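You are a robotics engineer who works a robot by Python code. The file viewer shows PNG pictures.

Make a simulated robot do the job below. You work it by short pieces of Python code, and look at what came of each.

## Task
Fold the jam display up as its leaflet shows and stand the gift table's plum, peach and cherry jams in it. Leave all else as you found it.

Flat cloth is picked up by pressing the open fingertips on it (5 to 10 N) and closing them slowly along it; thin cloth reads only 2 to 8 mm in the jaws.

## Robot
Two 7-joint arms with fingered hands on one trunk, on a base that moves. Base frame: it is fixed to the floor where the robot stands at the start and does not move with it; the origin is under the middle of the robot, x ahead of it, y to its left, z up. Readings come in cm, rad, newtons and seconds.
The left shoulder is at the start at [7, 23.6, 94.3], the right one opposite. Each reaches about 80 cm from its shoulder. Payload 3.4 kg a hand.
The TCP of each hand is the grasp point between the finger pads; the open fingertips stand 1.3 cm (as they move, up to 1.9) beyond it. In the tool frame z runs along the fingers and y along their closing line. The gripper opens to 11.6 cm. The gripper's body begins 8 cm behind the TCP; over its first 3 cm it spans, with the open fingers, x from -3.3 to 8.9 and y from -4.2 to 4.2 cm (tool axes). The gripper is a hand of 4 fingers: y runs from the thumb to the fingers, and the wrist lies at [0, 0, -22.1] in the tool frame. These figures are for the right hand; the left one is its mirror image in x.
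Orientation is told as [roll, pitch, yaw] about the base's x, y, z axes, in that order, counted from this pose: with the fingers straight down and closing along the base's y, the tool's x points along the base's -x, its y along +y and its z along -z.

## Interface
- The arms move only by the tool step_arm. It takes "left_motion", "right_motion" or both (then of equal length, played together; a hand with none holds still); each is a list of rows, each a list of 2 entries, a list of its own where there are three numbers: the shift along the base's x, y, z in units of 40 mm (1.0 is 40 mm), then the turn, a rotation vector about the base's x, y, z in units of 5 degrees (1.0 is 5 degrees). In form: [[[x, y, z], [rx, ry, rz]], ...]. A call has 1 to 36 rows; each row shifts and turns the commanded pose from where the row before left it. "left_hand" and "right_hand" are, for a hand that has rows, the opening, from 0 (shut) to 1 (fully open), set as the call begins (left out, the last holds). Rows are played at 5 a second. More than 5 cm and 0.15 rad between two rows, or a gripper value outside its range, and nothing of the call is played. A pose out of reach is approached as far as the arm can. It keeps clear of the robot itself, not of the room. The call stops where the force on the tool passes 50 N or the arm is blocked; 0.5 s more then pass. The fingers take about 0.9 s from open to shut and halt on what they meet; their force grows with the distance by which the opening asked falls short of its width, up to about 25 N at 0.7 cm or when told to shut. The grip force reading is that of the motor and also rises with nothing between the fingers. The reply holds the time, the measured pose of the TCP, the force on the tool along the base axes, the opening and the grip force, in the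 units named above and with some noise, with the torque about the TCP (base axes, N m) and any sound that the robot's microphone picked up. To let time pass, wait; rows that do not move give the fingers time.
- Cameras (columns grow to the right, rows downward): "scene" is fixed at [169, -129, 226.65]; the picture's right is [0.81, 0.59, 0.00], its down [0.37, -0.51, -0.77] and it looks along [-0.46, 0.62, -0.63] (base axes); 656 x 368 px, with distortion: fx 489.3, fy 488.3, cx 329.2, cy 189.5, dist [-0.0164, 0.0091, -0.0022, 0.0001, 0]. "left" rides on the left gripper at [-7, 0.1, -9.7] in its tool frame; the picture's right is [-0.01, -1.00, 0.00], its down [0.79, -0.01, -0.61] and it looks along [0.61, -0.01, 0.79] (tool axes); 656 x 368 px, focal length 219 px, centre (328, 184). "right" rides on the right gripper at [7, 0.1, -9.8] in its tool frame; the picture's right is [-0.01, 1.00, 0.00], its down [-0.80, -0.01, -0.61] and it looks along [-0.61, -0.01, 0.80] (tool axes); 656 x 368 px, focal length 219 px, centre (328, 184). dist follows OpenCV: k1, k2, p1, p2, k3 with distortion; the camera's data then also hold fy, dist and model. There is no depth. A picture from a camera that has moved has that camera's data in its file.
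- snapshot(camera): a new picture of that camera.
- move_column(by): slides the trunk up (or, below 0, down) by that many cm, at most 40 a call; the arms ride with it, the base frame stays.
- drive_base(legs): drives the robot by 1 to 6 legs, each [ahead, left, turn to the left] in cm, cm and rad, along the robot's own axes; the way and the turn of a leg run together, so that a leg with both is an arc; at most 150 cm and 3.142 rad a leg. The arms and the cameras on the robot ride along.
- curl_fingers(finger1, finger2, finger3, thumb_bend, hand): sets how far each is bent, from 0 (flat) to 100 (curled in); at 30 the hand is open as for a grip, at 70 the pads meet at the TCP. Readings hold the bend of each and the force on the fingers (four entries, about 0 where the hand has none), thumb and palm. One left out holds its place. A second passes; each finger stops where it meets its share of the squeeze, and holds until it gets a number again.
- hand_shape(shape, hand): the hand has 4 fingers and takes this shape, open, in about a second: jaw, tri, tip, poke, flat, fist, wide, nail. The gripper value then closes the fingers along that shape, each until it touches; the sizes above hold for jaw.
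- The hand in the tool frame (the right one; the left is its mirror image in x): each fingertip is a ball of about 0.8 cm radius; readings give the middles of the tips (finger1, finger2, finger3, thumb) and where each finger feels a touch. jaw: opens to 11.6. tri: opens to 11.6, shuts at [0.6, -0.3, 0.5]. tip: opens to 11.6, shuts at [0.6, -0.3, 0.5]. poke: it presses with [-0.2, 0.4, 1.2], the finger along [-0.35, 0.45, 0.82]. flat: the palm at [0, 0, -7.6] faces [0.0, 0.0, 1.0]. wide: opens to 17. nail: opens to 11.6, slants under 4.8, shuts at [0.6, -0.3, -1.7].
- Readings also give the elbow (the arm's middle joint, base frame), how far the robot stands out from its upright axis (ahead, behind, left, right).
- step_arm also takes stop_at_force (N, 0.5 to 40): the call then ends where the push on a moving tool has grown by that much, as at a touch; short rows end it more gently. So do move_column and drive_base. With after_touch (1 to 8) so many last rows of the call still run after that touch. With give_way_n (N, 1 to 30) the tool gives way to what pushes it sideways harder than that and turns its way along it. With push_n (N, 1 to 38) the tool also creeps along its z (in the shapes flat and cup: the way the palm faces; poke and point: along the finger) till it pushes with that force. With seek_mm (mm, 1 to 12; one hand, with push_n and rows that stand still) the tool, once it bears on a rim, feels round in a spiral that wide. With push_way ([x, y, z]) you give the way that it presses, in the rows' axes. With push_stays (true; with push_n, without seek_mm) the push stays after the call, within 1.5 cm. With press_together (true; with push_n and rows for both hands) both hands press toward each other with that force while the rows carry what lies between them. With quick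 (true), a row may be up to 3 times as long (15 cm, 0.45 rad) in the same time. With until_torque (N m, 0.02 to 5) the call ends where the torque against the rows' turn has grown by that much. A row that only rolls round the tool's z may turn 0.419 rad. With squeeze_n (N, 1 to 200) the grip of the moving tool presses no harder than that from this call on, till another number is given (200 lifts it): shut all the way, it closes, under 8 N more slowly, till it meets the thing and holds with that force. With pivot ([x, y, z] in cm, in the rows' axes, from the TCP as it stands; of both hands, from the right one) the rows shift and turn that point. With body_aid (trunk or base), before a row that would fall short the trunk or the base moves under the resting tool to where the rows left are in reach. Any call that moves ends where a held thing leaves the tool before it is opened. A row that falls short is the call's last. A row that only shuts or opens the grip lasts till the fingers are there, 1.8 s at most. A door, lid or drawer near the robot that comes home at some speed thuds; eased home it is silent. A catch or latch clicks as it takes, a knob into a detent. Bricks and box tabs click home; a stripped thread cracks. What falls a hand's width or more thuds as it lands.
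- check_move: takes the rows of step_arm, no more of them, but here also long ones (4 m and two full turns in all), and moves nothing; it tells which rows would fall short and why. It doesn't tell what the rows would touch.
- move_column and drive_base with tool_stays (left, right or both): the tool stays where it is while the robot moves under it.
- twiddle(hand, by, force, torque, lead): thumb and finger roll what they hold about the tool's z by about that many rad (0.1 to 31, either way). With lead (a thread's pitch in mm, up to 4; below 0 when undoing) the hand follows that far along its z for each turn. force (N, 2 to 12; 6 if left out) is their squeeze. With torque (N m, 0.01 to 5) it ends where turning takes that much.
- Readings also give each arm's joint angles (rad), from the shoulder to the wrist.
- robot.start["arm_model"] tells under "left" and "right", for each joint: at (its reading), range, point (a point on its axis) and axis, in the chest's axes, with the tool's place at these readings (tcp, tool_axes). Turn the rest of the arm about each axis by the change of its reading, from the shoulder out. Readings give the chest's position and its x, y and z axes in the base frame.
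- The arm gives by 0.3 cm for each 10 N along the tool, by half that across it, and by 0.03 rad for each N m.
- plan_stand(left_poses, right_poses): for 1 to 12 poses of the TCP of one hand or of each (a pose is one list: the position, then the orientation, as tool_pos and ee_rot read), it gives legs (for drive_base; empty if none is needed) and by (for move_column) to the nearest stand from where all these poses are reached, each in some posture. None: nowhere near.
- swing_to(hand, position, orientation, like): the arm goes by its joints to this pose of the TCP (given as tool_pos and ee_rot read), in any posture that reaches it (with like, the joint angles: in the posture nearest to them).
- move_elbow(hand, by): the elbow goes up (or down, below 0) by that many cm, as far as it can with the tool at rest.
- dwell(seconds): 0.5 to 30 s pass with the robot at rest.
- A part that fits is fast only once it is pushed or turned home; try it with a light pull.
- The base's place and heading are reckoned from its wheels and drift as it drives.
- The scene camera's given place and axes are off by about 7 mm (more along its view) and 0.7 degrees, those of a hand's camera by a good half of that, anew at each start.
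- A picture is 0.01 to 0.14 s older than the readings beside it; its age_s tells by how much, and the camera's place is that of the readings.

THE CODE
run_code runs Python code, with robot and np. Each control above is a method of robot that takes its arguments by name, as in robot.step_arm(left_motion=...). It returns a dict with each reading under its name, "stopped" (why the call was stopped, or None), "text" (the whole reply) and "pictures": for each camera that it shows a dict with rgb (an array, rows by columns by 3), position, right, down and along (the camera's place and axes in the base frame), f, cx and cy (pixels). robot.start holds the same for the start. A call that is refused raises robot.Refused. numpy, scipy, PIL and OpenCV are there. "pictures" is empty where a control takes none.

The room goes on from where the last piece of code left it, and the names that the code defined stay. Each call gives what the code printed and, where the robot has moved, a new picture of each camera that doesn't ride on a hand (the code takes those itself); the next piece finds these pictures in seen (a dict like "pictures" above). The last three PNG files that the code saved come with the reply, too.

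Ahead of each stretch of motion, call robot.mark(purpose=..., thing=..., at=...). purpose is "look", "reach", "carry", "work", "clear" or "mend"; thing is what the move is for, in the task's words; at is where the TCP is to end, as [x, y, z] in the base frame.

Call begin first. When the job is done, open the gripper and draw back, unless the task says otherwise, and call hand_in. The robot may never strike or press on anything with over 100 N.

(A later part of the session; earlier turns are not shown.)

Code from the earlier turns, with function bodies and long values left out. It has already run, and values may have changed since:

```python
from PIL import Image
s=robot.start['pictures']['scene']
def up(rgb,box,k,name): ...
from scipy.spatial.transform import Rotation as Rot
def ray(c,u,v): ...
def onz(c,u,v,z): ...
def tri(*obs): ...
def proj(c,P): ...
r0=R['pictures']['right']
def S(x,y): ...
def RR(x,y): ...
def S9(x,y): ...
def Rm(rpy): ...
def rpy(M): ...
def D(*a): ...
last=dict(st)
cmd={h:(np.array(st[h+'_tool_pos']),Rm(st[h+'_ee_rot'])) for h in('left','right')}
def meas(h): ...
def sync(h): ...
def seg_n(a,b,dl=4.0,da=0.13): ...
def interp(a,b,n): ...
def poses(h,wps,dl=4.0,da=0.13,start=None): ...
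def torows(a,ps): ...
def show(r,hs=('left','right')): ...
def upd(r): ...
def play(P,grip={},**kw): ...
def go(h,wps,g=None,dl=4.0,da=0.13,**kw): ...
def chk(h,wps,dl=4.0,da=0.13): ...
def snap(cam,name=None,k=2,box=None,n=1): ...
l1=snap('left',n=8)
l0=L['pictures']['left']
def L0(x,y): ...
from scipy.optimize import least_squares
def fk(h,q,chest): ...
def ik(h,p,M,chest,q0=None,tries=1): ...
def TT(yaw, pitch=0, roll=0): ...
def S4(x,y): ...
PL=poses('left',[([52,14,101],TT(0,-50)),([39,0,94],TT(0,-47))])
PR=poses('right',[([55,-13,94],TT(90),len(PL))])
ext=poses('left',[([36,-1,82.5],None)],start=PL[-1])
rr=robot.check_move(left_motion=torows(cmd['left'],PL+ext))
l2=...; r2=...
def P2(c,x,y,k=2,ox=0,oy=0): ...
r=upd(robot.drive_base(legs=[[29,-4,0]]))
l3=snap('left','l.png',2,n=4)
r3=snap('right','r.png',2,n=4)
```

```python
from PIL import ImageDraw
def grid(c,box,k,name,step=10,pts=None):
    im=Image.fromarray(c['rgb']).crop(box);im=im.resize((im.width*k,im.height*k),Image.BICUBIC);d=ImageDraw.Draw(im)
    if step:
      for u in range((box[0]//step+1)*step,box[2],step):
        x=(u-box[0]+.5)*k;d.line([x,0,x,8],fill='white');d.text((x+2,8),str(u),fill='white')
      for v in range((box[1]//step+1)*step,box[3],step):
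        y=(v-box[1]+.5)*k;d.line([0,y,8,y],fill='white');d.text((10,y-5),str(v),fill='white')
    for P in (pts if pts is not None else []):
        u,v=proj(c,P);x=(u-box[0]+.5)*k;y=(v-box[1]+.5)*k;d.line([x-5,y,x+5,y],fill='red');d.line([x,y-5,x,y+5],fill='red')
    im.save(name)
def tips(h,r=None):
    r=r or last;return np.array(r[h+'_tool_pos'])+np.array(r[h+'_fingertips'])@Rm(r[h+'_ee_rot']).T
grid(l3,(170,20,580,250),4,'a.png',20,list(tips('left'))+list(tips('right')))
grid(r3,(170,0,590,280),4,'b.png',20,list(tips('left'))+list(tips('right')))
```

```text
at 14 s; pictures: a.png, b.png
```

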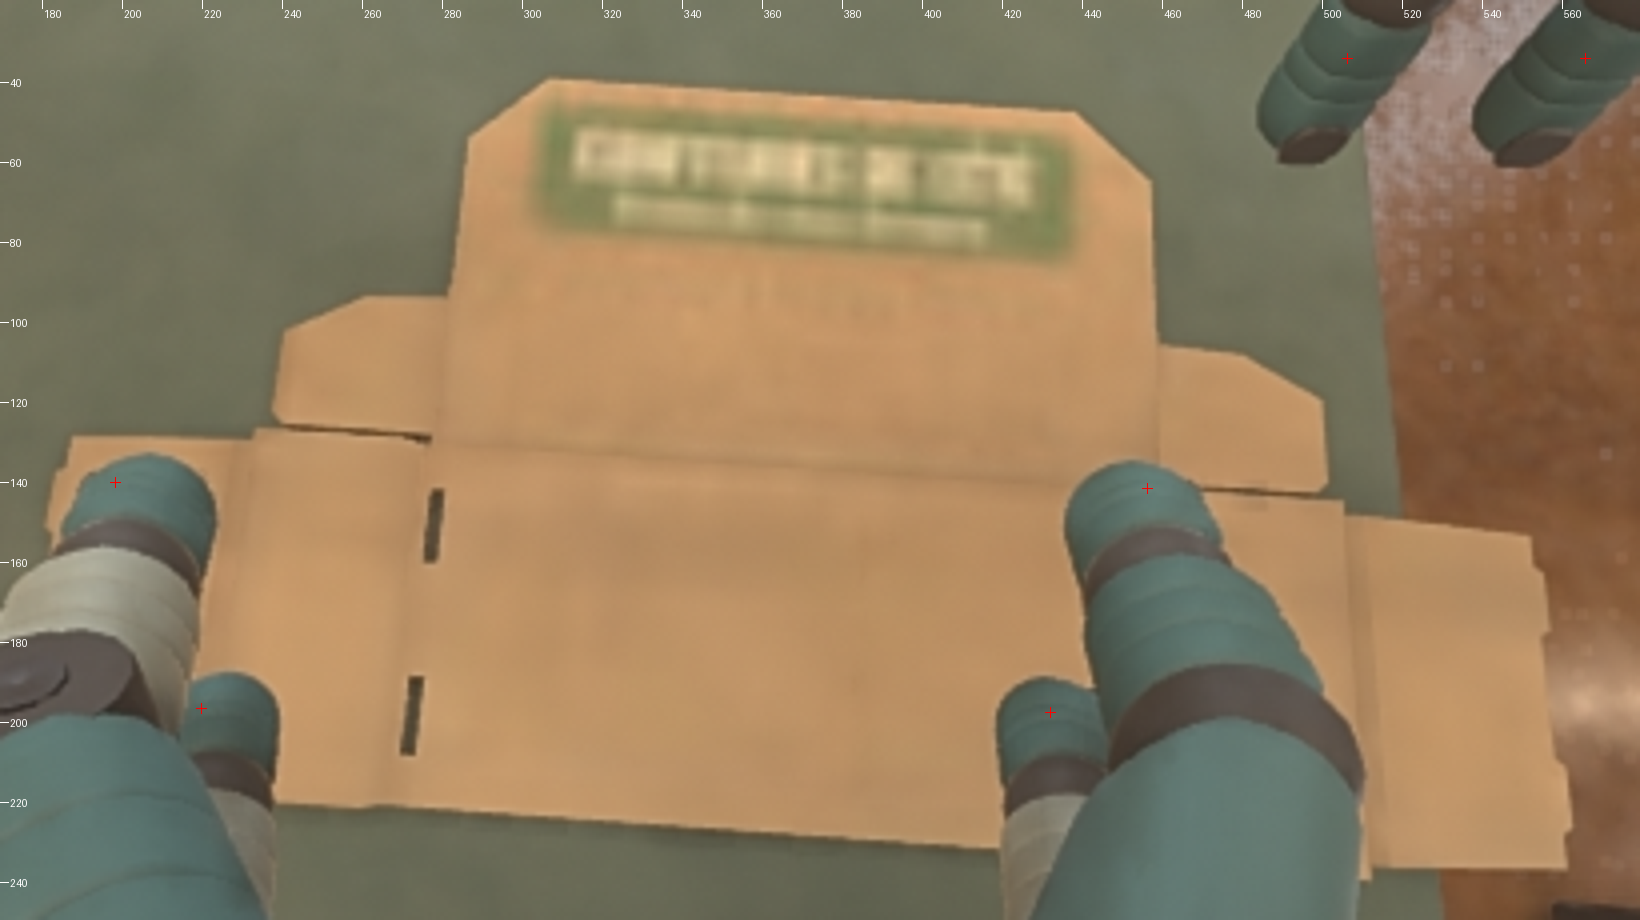

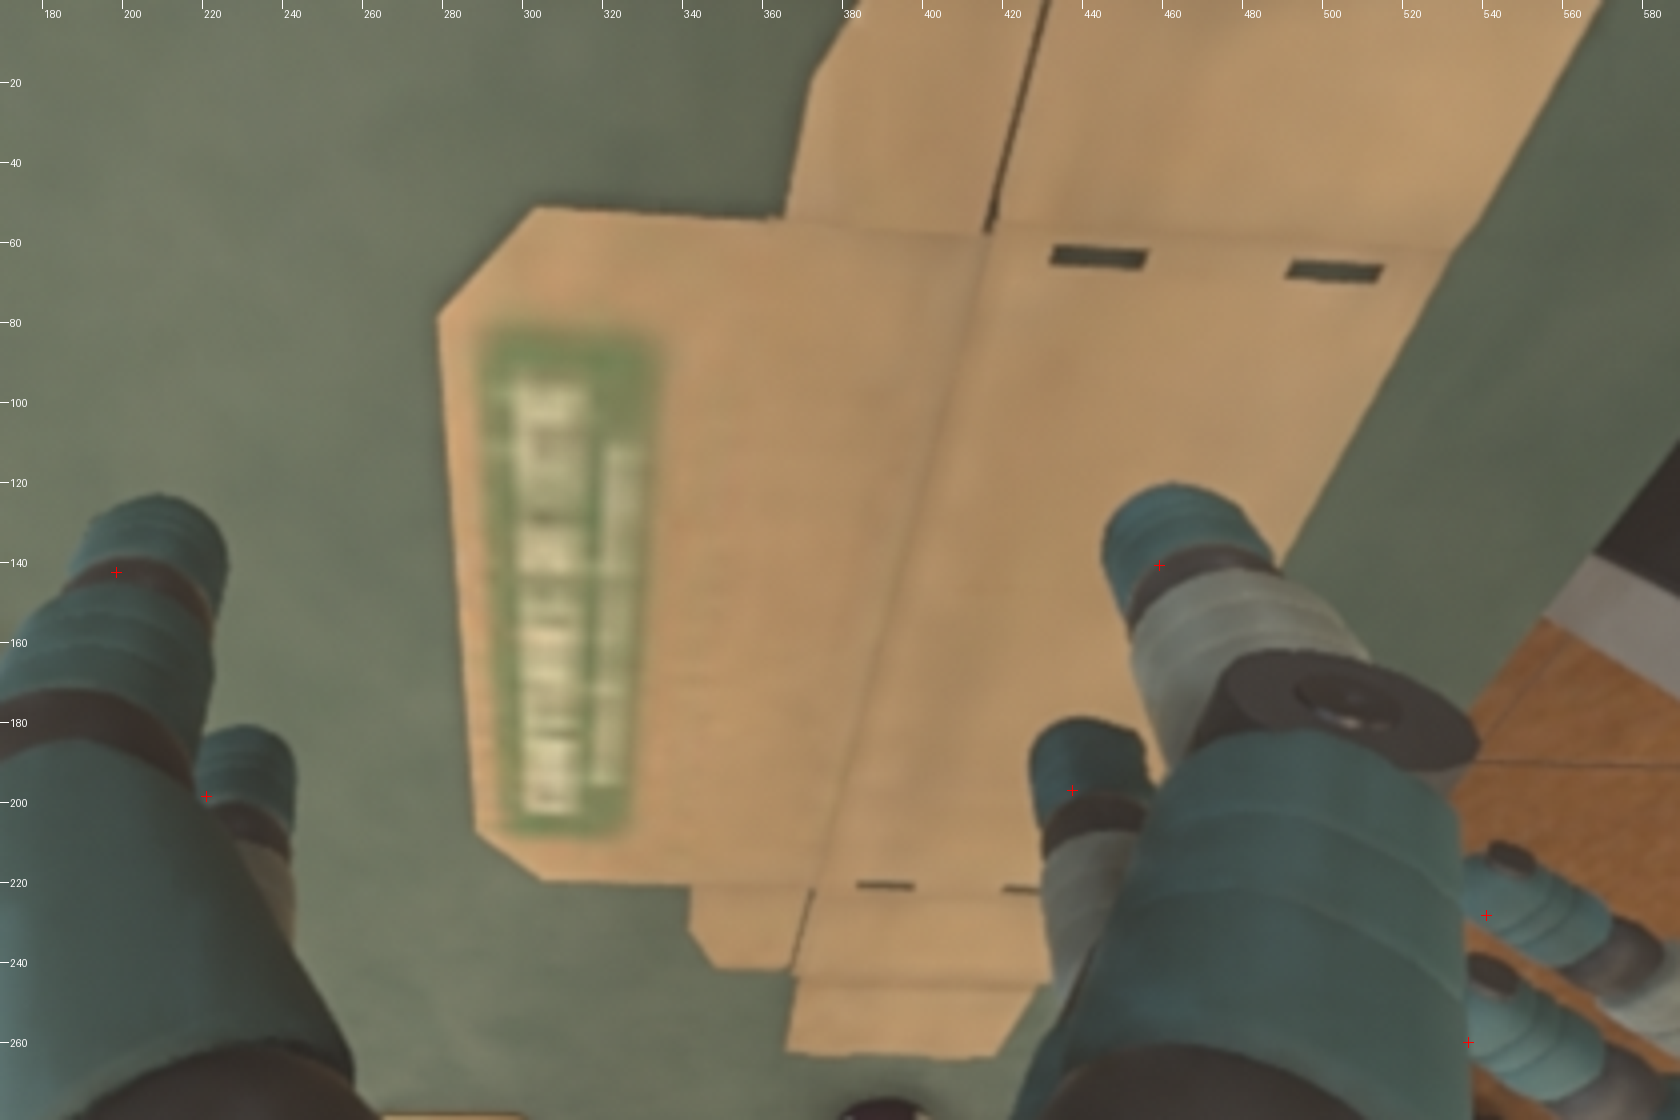

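```python
def A4(x,y): return P2(l3,x,y,4,170,20)
def B4(x,y): return P2(r3,x,y,4,170,0)
def L7(x,y): return P2(l1,x,y,7,460,65)
for c in (l0,l1,l2,l3): c['cam']='left'
for c in (r0,r2,r3): c['cam']='right'
s['cam']='scene'
for c in (l0,l1,l2,r0,r2,s): c['pre']=True
OBS=dict(
 bkL=[A4(549,78),B4(476,832),L7(322,463),S9(935,550),P2(r2,158,380)],
 bkR=[A4(1076,112),B4(437,316),L7(820,463),S9(690,775)],
 bkL2=[A4(468,138),B4(541,880),L7(299,497),P2(r2,216,407)],
 bkR2=[A4(1152,182),B4(535,207),S9(600,772)],
 earLi=[A4(448,296),B4(691,885),L7(402,594)],
 earRi=[A4(1160,343),B4(785,217),L7(1103,590),P2(r2,46,11)],
 earL1=[A4(364,296),B4(688,932),L7(330,594)],
 earL2=[A4(284,331),B4(716,968),L7(288,622)],
 earR1=[A4(1243,354),B4(812,78)],
 sL1=[A4(434,526),B4(886,886),L7(607,745),S9(703,383)],
 sL2=[A4(412,716),L7(785,891),S9(610,330)],
 sR1=[B4(1099,257),P2(r2,248,37),S9(388,628),RR(768,454)],
 sR2=[B4(1334,271),P2(r2,388,45),S9(297,572),RR(782,407)],
 flLb=[A4(72,436),B4(786,1051),S9(882,285)],
 flLf=[B4(997,1057),L7(388,958),P2(l2,453,8),S9(730,200),P2(r2,528,507),RR(1175,405)],
 wLb=[A4(255,428),B4(792,975),L7(336,688)],
 wLf=[B4(1052,982),L7(635,975),P2(l2,533,22),P2(r2,531,466)],
 flRb=[A4(1530,536),S9(240,795),RR(645,464)],
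 flRf=[A4(1567,869),P2(l2,1101,47),RR(647,382),S9(88,688)],
 tc=[P2(l3,1076,653),P2(l2,1062,178),RR(697,268),S(57,768)],
 wood=[P2(l3,312,68),P2(r3,601,559),P2(r2,305,540)],
)
ftool={h:np.array(robot.start[h+'_fingertips']) for h in('left','right')}
FT=[('left',0,A4(153,517)),('left',3,A4(1130,524)),('left',1,A4(231,720)),('left',2,A4(1045,724)),
    ('right',3,B4(163,557)),('right',0,B4(1170,549)),('right',2,B4(247,774)),('right',1,B4(1080,766)),
    ('right',1,A4(1303,116)),('right',0,A4(1521,116))]
Hpose={h:meas(h) for h in('left','right')}
CAL={k:np.zeros(6) for k in('left','right','scene')};DRV=np.zeros(3)
def corr(c,cal=None,drv=None):
    cal=CAL if cal is None else cal;drv=DRV if drv is None else drv
    B=np.array([c['right'],c['down'],c['along']]).T;p=np.array(c['position'])+B@cal[c['cam']][:3]
    B=B@Rot.from_rotvec(np.radians(cal[c['cam']][3:])).as_matrix()
    if c.get('pre'):
        Rz=Rot.from_euler('z',np.radians(drv[2])).as_matrix();o=np.array([30,-4,0]);p=Rz@(p-o)+o+np.r_[drv[:2],0];B=Rz@B
    d=dict(c);d.update(position=p,right=B[:,0],down=B[:,1],along=B[:,2]);return d
names=list(OBS)
x0=np.r_[np.zeros(23),np.concatenate([tri(*OBS[n])[0] for n in names])]
def res(x,verbose=False):
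    cal=dict(left=x[:6],right=x[6:12],scene=x[12:18]);drv=x[18:21];o=[];cache={}
    def cc(c):
        if id(c) not in cache: cache[id(c)]=corr(c,cal,drv)
        return cache[id(c)]
    for i,n in enumerate(names):
        e=[proj(cc(c),x[23+3*i:26+3*i])-[u,v] for c,u,v in OBS[n]];o+=e
        if verbose: print(n,x[23+3*i:26+3*i].round(2),np.round(np.linalg.norm(e,axis=1),1))
    for h,i,(c,u,v) in FT:
        t=ftool[h][i]+[0,-np.sign(ftool[h][i][1])*x[21],x[22]]
        e=proj(cc(c),Hpose[h][0]+Hpose[h][1]@t)-[u,v];o.append(e/2)
        if verbose: print(h,i,e.round(1),end=' ')
    return np.r_[np.concatenate(o)/0.8,x[:12]/np.tile([.35,.35,.35,.4,.4,.4],2),x[12:18]/[.7,.7,1.2,.7,.7,.7],drv/[1,1,.6],x[21:23]/.4]
so=least_squares(res,x0,loss='soft_l1');res(so.x,True);print('\n',so.x[:23].round(2))
CAL=dict(left=so.x[:6],right=so.x[6:12],scene=so.x[12:18]);DRV=so.x[18:21]
PT={n:so.x[23+3*i:26+3*i] for i,n in enumerate(names)}
```

```text
bkL [90.94 -0.92 80.39] [0.1 0.8 0.4 0.7 0.4]
bkR [ 89.58 -18.83  80.47] [0.6 0.1 1.2 1.2]
bkL2 [88.63  1.75 80.37] [0.3 0.4 0.5 0.1]
bkR2 [ 86.97 -21.11  80.43] [0.3 0.1 0.8]
earLi [82.81  2.24 80.27] [0.3 0.6 0.3]
earRi [ 81.18 -20.8   80.45] [0.4 0.5 0.3 0.4]
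earL1 [82.77  4.92 80.41] [0.2 0.2 0.3]
earL2 [81.47  7.38 80.44] [0.4 0.5 0.5]
earR1 [ 80.81 -23.41  80.42] [0.1 0.1]
sL1 [74.96  2.3  80.41] [0.3 0.3 0.4 0.2]
sL2 [69.01  2.69 80.5 ] [0.4 0.5 0. ]
sR1 [ 73.46 -19.82  80.31] [0.4 0.3 0.4 0.9]
sR2 [ 67.58 -19.45  80.25] [0.1 0.2 0.4 0.5]
flLb [77.89 13.88 80.37] [0.1 0.2 0.1]
flLf [67.74 14.44 80.39] [0.6 0.5 1.1 0.3 2.1 0.7]
wLb [78.17  8.1  80.36] [0.4 0.5 0.2]
wLf [66.62  8.8  80.31] [0.3 0.3 0.8 1.2]
flRb [ 74.78 -31.58  80.42] [0.1 0.9 0.4]
flRf [ 64.71 -31.08  80.23] [0.1 0.2 0.1 0.2]
tc [ 54.96 -27.31  79.66] [0.2 0.3 0.4 0.7]
wood [91.14 19.55 80.61] [2.  1.  0.5]
left 0 [-0.8 -0.6] left 3 [-4.2 -2.1] left 1 [-1.2  0.8] left 2 [-4.2 -0.1] right 3 [0.3 0.1] right 0 [ 0.2 -1.5] right 2 [-0.3  0.5] right 1 [ 1.1 -0.5] right 1 [0.4 0.1] right 0 [ 1.9 -0.1] 
 [-0.   -0.38 -0.58  0.14 -0.04  0.25 -0.39  0.06 -0.22 -0.51 -0.08  0.43
  0.29 -0.08  0.63 -0.12  0.93 -0.36  0.55 -0.01  0.15  0.01  0.25]
at 14 s; pictures: none, as the robot has not moved
```

```python
def oz(o,z=80.35): return onz(corr(o[0]),o[1],o[2],z)
hR=oz(B4(988,235));hL=oz(B4(813,888));print(hR,hL,oz(A4(432,440)))
BY=np.radians(-4.05);BO=(hR+hL)/2;BO[2]=80.15
def RB(): return Rot.from_euler('z',BY).as_matrix()
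def W(X,Y,Zz=0): return BO+RB()@np.array([X,Y,Zz],float)
def Bf(p): return (np.array(p)-BO)@RB()
def TB(yaw,pitch=0,roll=0): return RB()@TT(yaw,pitch,roll)
print(BO)
for n in names: print(n,Bf(PT[n]).round(2))
for n,o in dict(earLtip=A4(272,412),earRtip=A4(1329,486),wRb=A4(1343,501),wRf=A4(1371,880),tabR1=A4(1545,572),tabR2=A4(1550,631),tabR3=A4(1565,764),tabR4=A4(1572,828),crR1=A4(1345,560),crR2=A4(1366,560),crL=A4(385,760),frontR=B4(1462,245),crR=B4(1200,240),sRa=B4(1055,245),sRb=B4(1143,270),plum=P2(l3,243,345),edgeR=A4(1400,510),edgeF=P2(l3,100,596)).items(): print(n,Bf(oz(o)).round(2))
robot.mark(purpose='reach',thing='back panel of the jam display',at=W(12,-7,3).round(1).tolist())
r=upd(robot.hand_shape(shape='nail',hand='right'));print(r['right_fingertips'],r['right_width'],r['right_bend'])
```

```text
[ 76.28184398 -20.37070365  80.35      ] [77.86898399  2.37285096 80.35      ] [77.81744515  2.53089667 80.35      ]
[77.07541398 -8.99892635 80.15      ]
bkL [13.26  9.04  0.24]
bkR [13.17 -8.92  0.32]
bkL2 [10.77 11.54  0.22]
bkR2 [ 10.72 -11.38   0.28]
earLi [ 4.93 11.61  0.12]
earRi [  4.93 -11.48   0.3 ]
earL1 [ 4.69 14.29  0.26]
earL2 [ 3.23 16.65  0.29]
earR1 [  4.74 -14.11   0.27]
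sL1 [-2.91 11.12  0.26]
sL2 [-8.87 11.1   0.35]
sR1 [ -2.84 -11.05   0.16]
sR2 [ -8.73 -11.09   0.1 ]
flLb [-0.81 22.88  0.22]
flLf [-10.97  22.72   0.24]
wLb [-0.12 17.13  0.21]
wLf [-11.69  17.02   0.16]
flRb [ -0.7  -22.69   0.27]
flRf [-10.77 -22.9    0.08]
tc [-20.77 -19.83  -0.49]
wood [12.02 29.47  0.46]
earLtip [ 0.49 16.72  0.2 ]
earRtip [  0.5  -16.63   0.2 ]
wRb [  0.04 -17.04   0.2 ]
wRf [-11.49 -17.09   0.2 ]
tabR1 [ -1.81 -23.1    0.2 ]
tabR2 [ -3.67 -23.05   0.2 ]
tabR3 [ -7.7  -23.07   0.2 ]
tabR4 [ -9.57 -23.07   0.2 ]
crR1 [ -1.88 -16.97   0.2 ]
crR2 [ -1.83 -17.62   0.2 ]
crL [-10.17  11.8    0.2 ]
frontR [-11.42 -11.82   0.2 ]
crR [ -5.08 -11.58   0.2 ]
sRa [ -1.65 -11.28   0.2 ]
sRb [ -3.98 -10.88   0.2 ]
plum [-6.98 29.92  0.2 ]
edgeR [ -0.13 -18.79   0.2 ]
edgeF [-21.57  34.43   0.2 ]
[[1.84, 6.57, 0.48], [-1.91, 6.59, 0.52], [-1.89, -6.57, 0.51], [1.85, -6.57, 0.52]] 11.6 [30.0, 30.0, 30.0, 30.0]
at 15 s; pictures: scene
```

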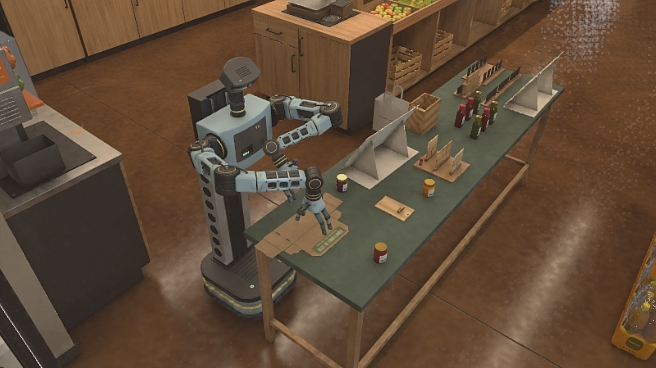

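```python
PL=poses('left',[(W(-8.75,3.6,4.0),TB(0,-47),5)]);PR=poses('right',[(W(12.3,-7.5,6),TB(90,8),5)])
rr=robot.check_move(left_motion=torows(cmd['left'],PL),right_motion=torows(cmd['right'],PR));print(rr['text'])
if 'every row' in rr['text']:
    r=play({'left':PL,'right':PR},{'right':4.2/11.6})
    print(r['right_fingertips'],r['right_bend'],[Bf(t).round(2) for t in tips('right')],[Bf(t).round(2) for t in tips('left')])
    def sn(cam,name=None,k=2,box=None,n=3):
        c=snap(cam,name,k,box,n);c['cam']=cam;return corr(c)
    l4=sn('left','l.png');r4=sn('right','r.png');s4=sn('scene','a.png',7,(230,140,400,280))
```

```text
every row is in reach
left fingertips at the last pose, as now bent (base frame): [[70.6, 1.7, 85.2], [68.0, 1.9, 82.4], [67.1, -11.3, 82.4], [69.7, -11.5, 85.2]]
right fingertips at the last pose, as now bent (base frame): [[82.0, -18.7, 86.5], [82.3, -14.9, 86.5], [95.3, -15.8, 84.7], [95.1, -19.6, 84.7]]
t 16.2 stopped None {}
left [68.44, -4.77, 84.07] [  0.1 -46.9  -3.9] F [-0.5, -0.8, -0.2] w 11.61 gf 0.0 ff [0.0, 0.1, 0.1, 0.1, 0.0, 0.1] q [1.599, 0.161, -2.053, 2.22, -2.564, 1.618, 0.599] el [63.84, 21.34, 111.71]
right [88.8, -17.17, 86.05] [ 8.  -0.2 85.8] F [1.2, 0.0, -0.1] w 3.39 gf 0.0 ff [0.0, 0.0, 0.1, 0.0, 0.0, 0.1] q [1.59, 0.194, -1.819, 0.73, -1.297, 1.536, 0.588] el [64.05, -29.8, 112.28]
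[[1.9, 2.33, -1.52], [-1.9, 2.27, -1.56], [-1.87, -2.35, -1.62], [1.91, -2.38, -1.51]] [63.0, 63.0, 63.0, 48.0] [array([10.17, -9.22,  7.72]), array([10.25, -5.42,  7.77]), array([14.83, -5.47,  7.18]), array([14.83, -9.25,  7.06])] [array([-7.31, 10.23,  4.98]), array([-9.9 , 10.26,  2.16]), array([-9.82, -2.89,  2.12]), array([-7.23, -2.97,  4.97])]
at 16 s; pictures: scene, l.png, r.png, a.png
```

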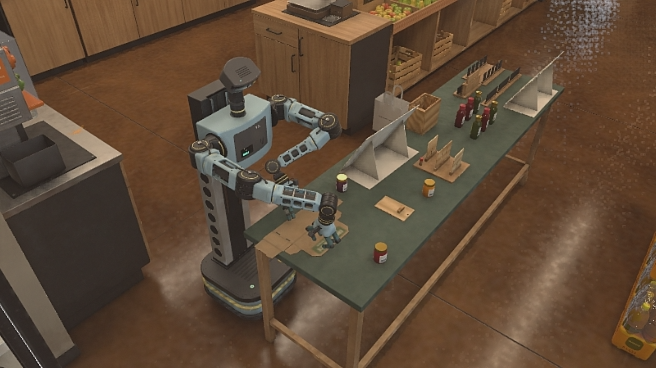

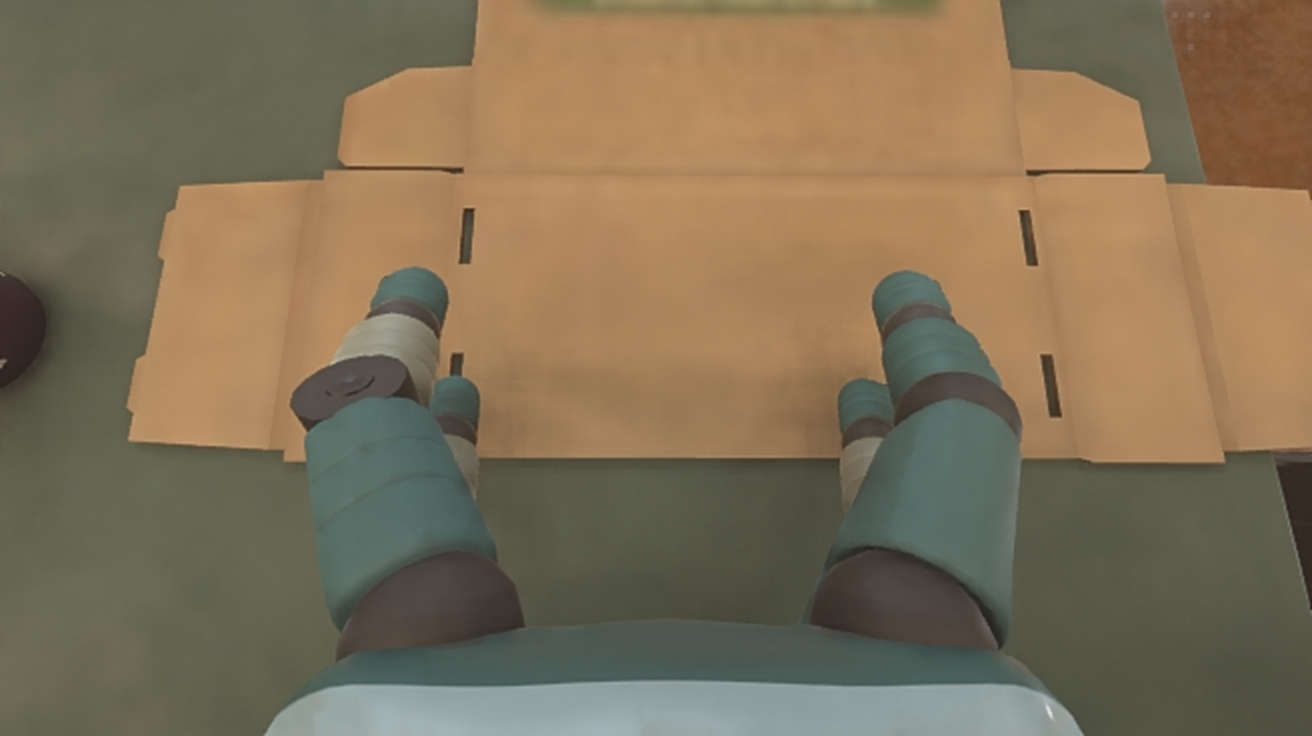

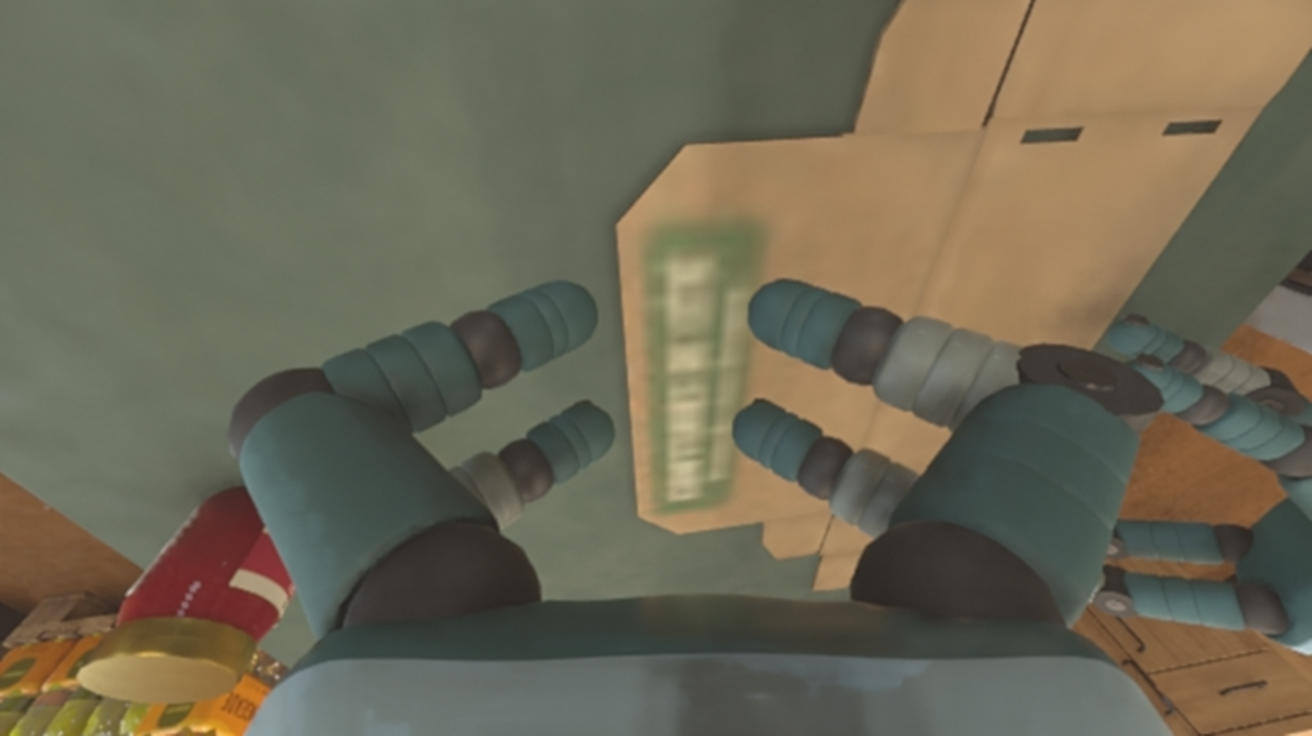

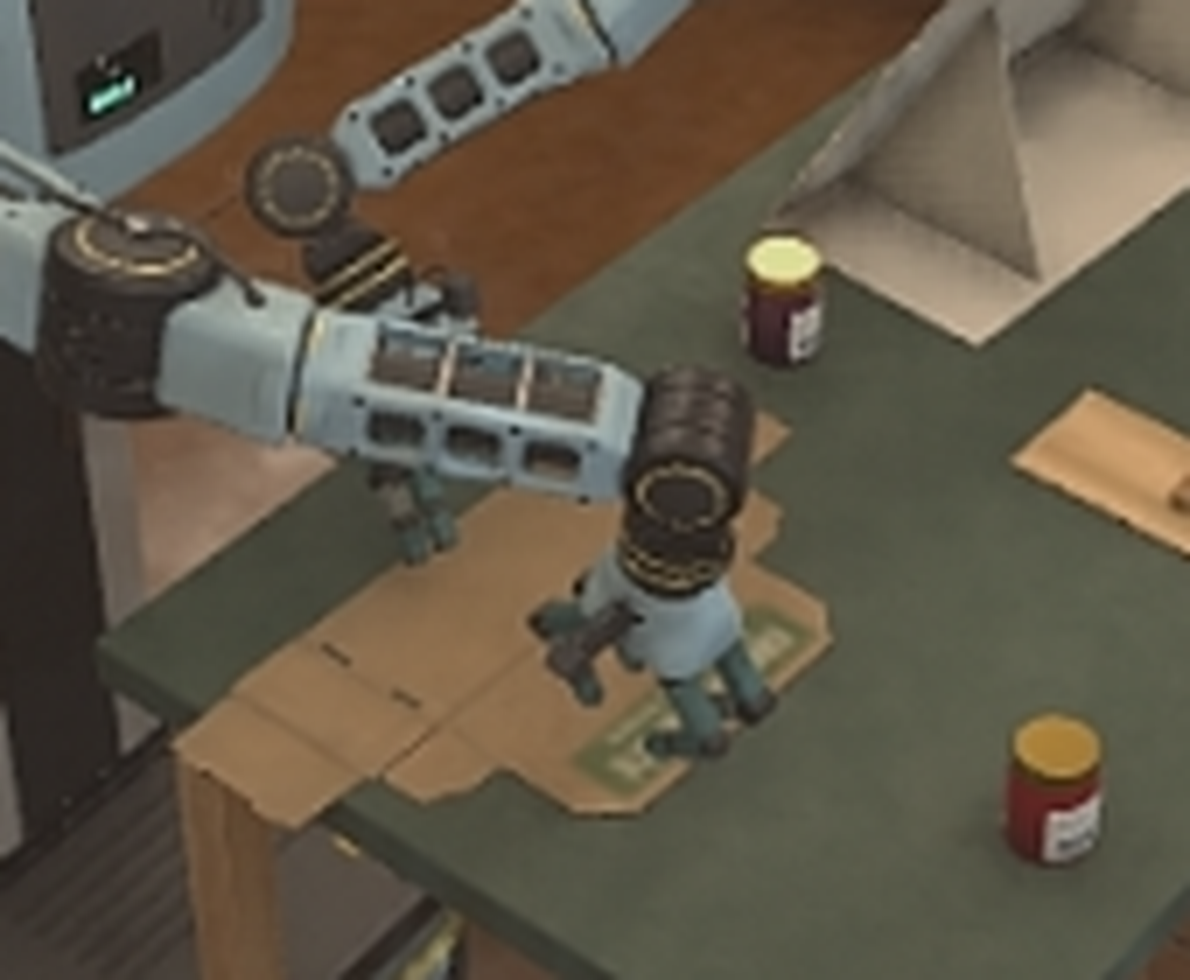

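```python
def still(n): return [[[0,0,0],[0,0,0]]]*n
def press(h,N,n=7,way=[0,0,-1],stays=True,**kw):
    r=upd(robot.step_arm(**{h+'_motion':still(n)},push_n=N,push_way=list(way),push_stays=stays,**kw));sync(h);show(r,[h]);return r
def bt(h): print(h,'tips',Bf(tips(h)).round(2).tolist(),'tcp',Bf(last[h+'_tool_pos']).round(2))
robot.mark(purpose='work',thing='jam display floor panel (hold down)',at=W(-8.75,3.6,2.8).round(1).tolist())
r=press('left',10);bt('left')
robot.mark(purpose='reach',thing='back panel of the jam display',at=W(12.3,-7.3,0).round(1).tolist())
r=go('right',[(W(12.3,-7.3,1.2),None,3)]);bt('right')
r4=sn('right','r.png')
print({k:v for k,v in r.items() if 'touch' in k})
```

```text
t 18.3 stopped None {}
left [68.44, -4.89, 82.68] [ -0.1 -47.1  -3.9] F [1.2, -0.4, 15.0] w 11.61 gf 0.1 ff [0.0, 7.6, 7.7, 0.0, 0.0, 0.0] q [1.569, 0.147, -2.089, 2.192, -2.606, 1.602, 0.616] el [63.86, 21.18, 110.78]
left tips [[-7.3, 10.11, 3.58], [-9.88, 10.05, 0.87], [-9.81, -3.01, 0.74], [-7.24, -3.09, 3.6]] tcp [-8.9   3.49  2.53]
t 19.5 stopped None {}
right [88.84, -17.23, 81.38] [ 7.8 -0.2 85.9] F [0.5, 0.2, 1.1] w 4.1 gf 0.0 ff [0.0, 0.0, 0.0, 0.0, 0.0, 0.0] q [1.497, 0.14, -1.834, 0.63, -1.318, 1.468, 0.545] el [63.9, -28.45, 109.3]
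right tips [[9.88, -9.3, 3.15], [9.89, -5.47, 3.22], [15.22, -5.48, 2.5], [15.11, -9.21, 2.31]] tcp [12.32 -7.38  1.23]
{'left_touch': [None, [2.29, 7.2, 0.94], [2.24, -7.16, 1.06], None]}
at 19 s; pictures: scene, r.png
```

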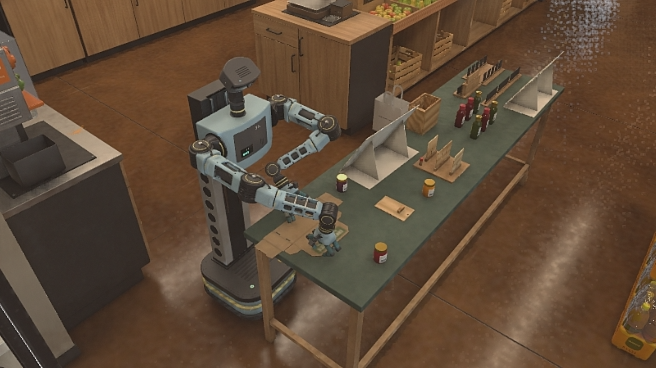

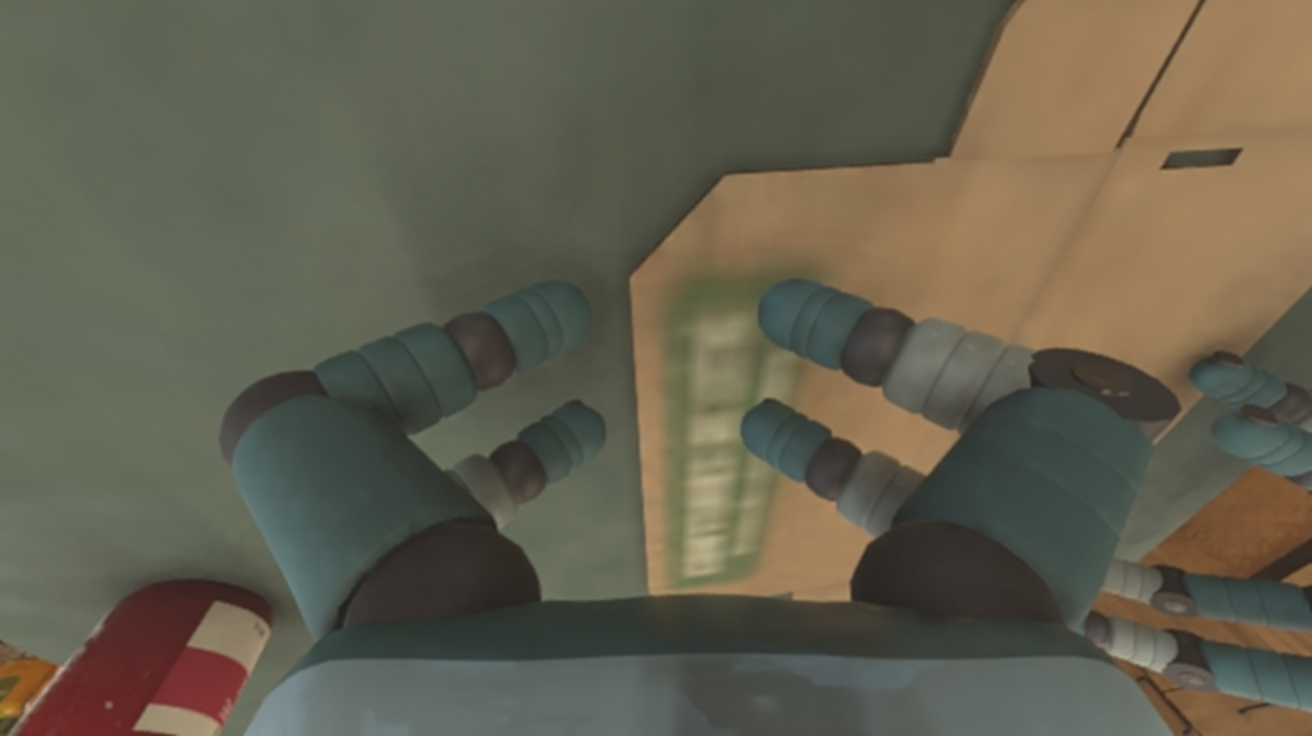

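```python
r=go('right',[(W(12.2,-6.6,0.3),None,2)]);
r=press('right',3,n=8,stays=False);bt('right');print(r.get('right_touch'),r['left_ft_force'])
r4=sn('right','r.png',4,(180,80,480,280))
```

```text
t 20.3 stopped None {}
right [88.76, -16.44, 80.41] [ 7.8 -0.2 85.9] F [0.0, -0.5, 0.2] w 4.1 gf 0.2 ff [0.1, 0.0, 0.0, 0.1, 0.0, 0.1] q [1.477, 0.106, -1.836, 0.588, -1.321, 1.457, 0.536] el [63.95, -27.76, 108.75]
t 22.4 stopped None {}
right [88.81, -16.36, 79.84] [ 7.8  0.  85.8] F [0.6, -0.1, 1.5] w 4.01 gf 0.2 ff [0.0, 0.1, 0.3, 0.0, 2.2, 0.0] q [1.461, 0.094, -1.838, 0.562, -1.323, 1.447, 0.525] el [63.86, -27.37, 108.41]
right tips [[9.78, -8.42, 1.61], [9.8, -4.59, 1.67], [15.05, -4.65, 0.95], [15.08, -8.43, 0.94]] tcp [12.23 -6.51 -0.31]
[None, None, [-1.78, -2.65, -0.6], [2.01, -2.6, -0.59]] [1.6, -0.5, 10.4]
at 22 s; pictures: scene, r.png
```

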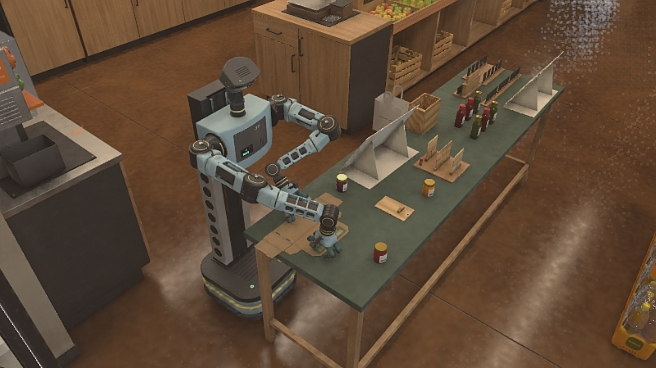

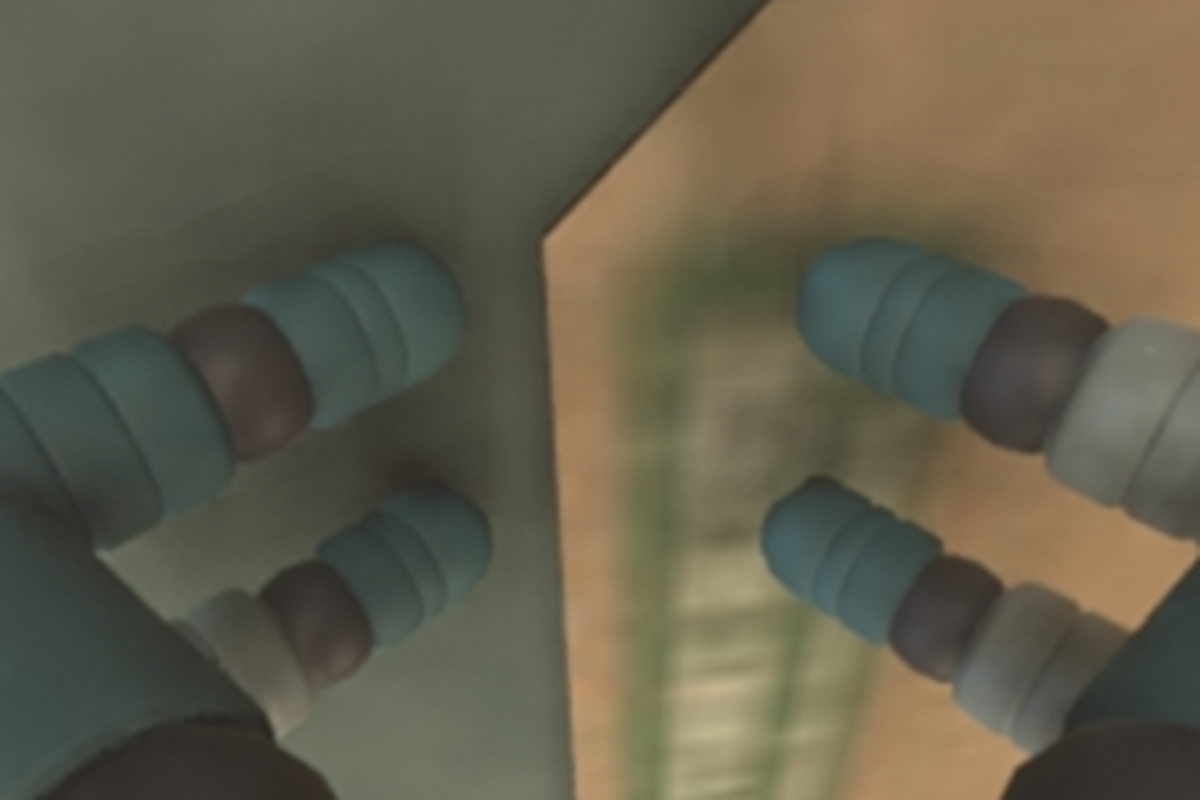

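```python
robot.mark(purpose='work',thing='back panel of the jam display',at=W(10.1,-6.5,-0.3).round(1).tolist())
p0=Bf(cmd['right'][0])
r=go('right',[(W(p0[0]-2.1,p0[1],p0[2]),None,10)],push_n=3,push_way=[0,0,-1],stop_at_force=4)
bt('right');print(r.get('right_touch'),r['left_ft_force'],r['text'][:300])
r4=sn('right','r.png',4,(180,80,480,280))
```

```text
t 24.9 stopped stopped in row 10 (right hand): the force on the tool changed by as much as was asked; the commanded pose now lies on the row's line, as far along as the tool got {}
right [87.18, -16.19, 79.89] [ 7.6 -0.2 85.9] F [-0.2, -0.5, 1.1] w 4.19 gf 0.1 ff [0.0, 0.1, 0.7, 0.0, 1.2, 0.0] q [1.494, 0.204, -1.847, 0.798, -1.339, 1.412, 0.642] el [63.84, -30.35, 109.24]
right tips [[8.14, -8.37, 1.64], [8.16, -4.54, 1.71], [13.5, -4.54, 0.81], [13.39, -8.3, 0.87]] tcp [10.59 -6.46 -0.26]
[None, None, [-1.95, -2.48, -0.84], [1.95, -2.45, -0.85]] [-0.5, -0.5, 8.4] t: 24.9
left_tool_pos: [68.43, -4.9, 82.67]
left_ee_rot: [-0.001, -0.82, -0.067]
left_ft_force: [-0.5, -0.5, 8.4]
left_still pressing with: 10
left_torque: [0.04, 0.05, 0.01]
left_width: 11.55
left_finger_force: 0.2
left_shape: jaw
left_bend: [30.0, 30.0, 30.0, 30.0]
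left_finger forces: [0.0, 4.3, 3
at 25 s; pictures: scene, r.png
```

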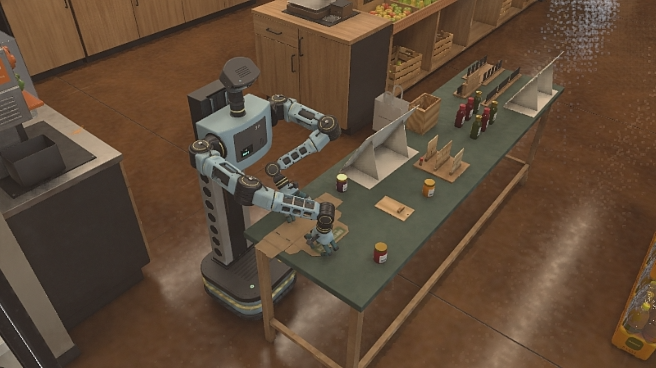

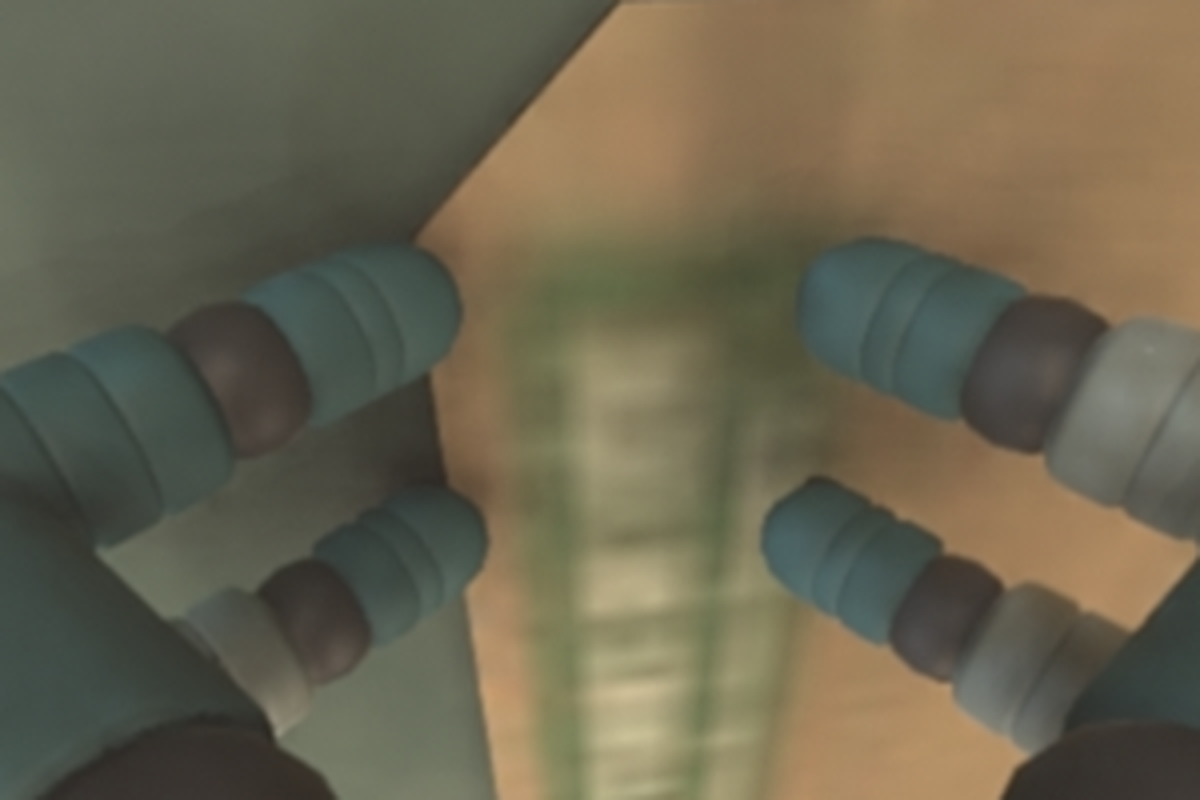

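```python
def Ry(a): return Rot.from_euler('y',np.radians(a)).as_matrix()
def Rx(a): return Rot.from_euler('x',np.radians(a)).as_matrix()
Ct=np.array([0,-2.48,-0.8])
p,M=meas('right');C0=Bf(p+M@Ct);print(C0)
def backpose(th,tilt,rad,Y=-6.5,C=Ct):
    M=TB(90,tilt);t=np.radians(th)
    return (W(rad*np.cos(t),Y,0.1+rad*np.sin(t))-M@C,M)
rad=C0[0]
ps=[backpose(th,7.7-0.5*(th-0.5),rad,C0[1]) for th in (2,4,7,11,15,20,25)]
robot.mark(purpose='work',thing='back panel of the jam display',at=ps[-1][0].round(1).tolist())
r=play({'right':ps},push_n=2.5,push_way=(RB()@[-np.cos(.2),0,-np.sin(.2)]).tolist())
bt('right');print(r.get('right_touch'),r['left_ft_force'])
r4=sn('right','r.png');l4=sn('left','l.png')
```

```text
[13.15095273 -6.4637065   0.20662824]
t 27.0 stopped None {}
right [85.69, -16.18, 84.67] [-4.5  0.1 85.8] F [0.3, 0.1, -0.7] w 4.22 gf 0.0 ff [0.1, 0.1, 0.1, 0.0, 0.1, 0.0] q [1.663, 0.44, -1.881, 1.337, -1.492, 1.283, 0.96] el [62.63, -36.82, 114.01]
right tips [[6.3, -8.45, 5.88], [6.32, -4.62, 5.93], [11.73, -4.63, 6.17], [11.6, -8.39, 6.21]] tcp [ 9.1  -6.55  4.52]
None [0.7, 0.1, 10.8]
at 27 s; pictures: scene, r.png, l.png
```

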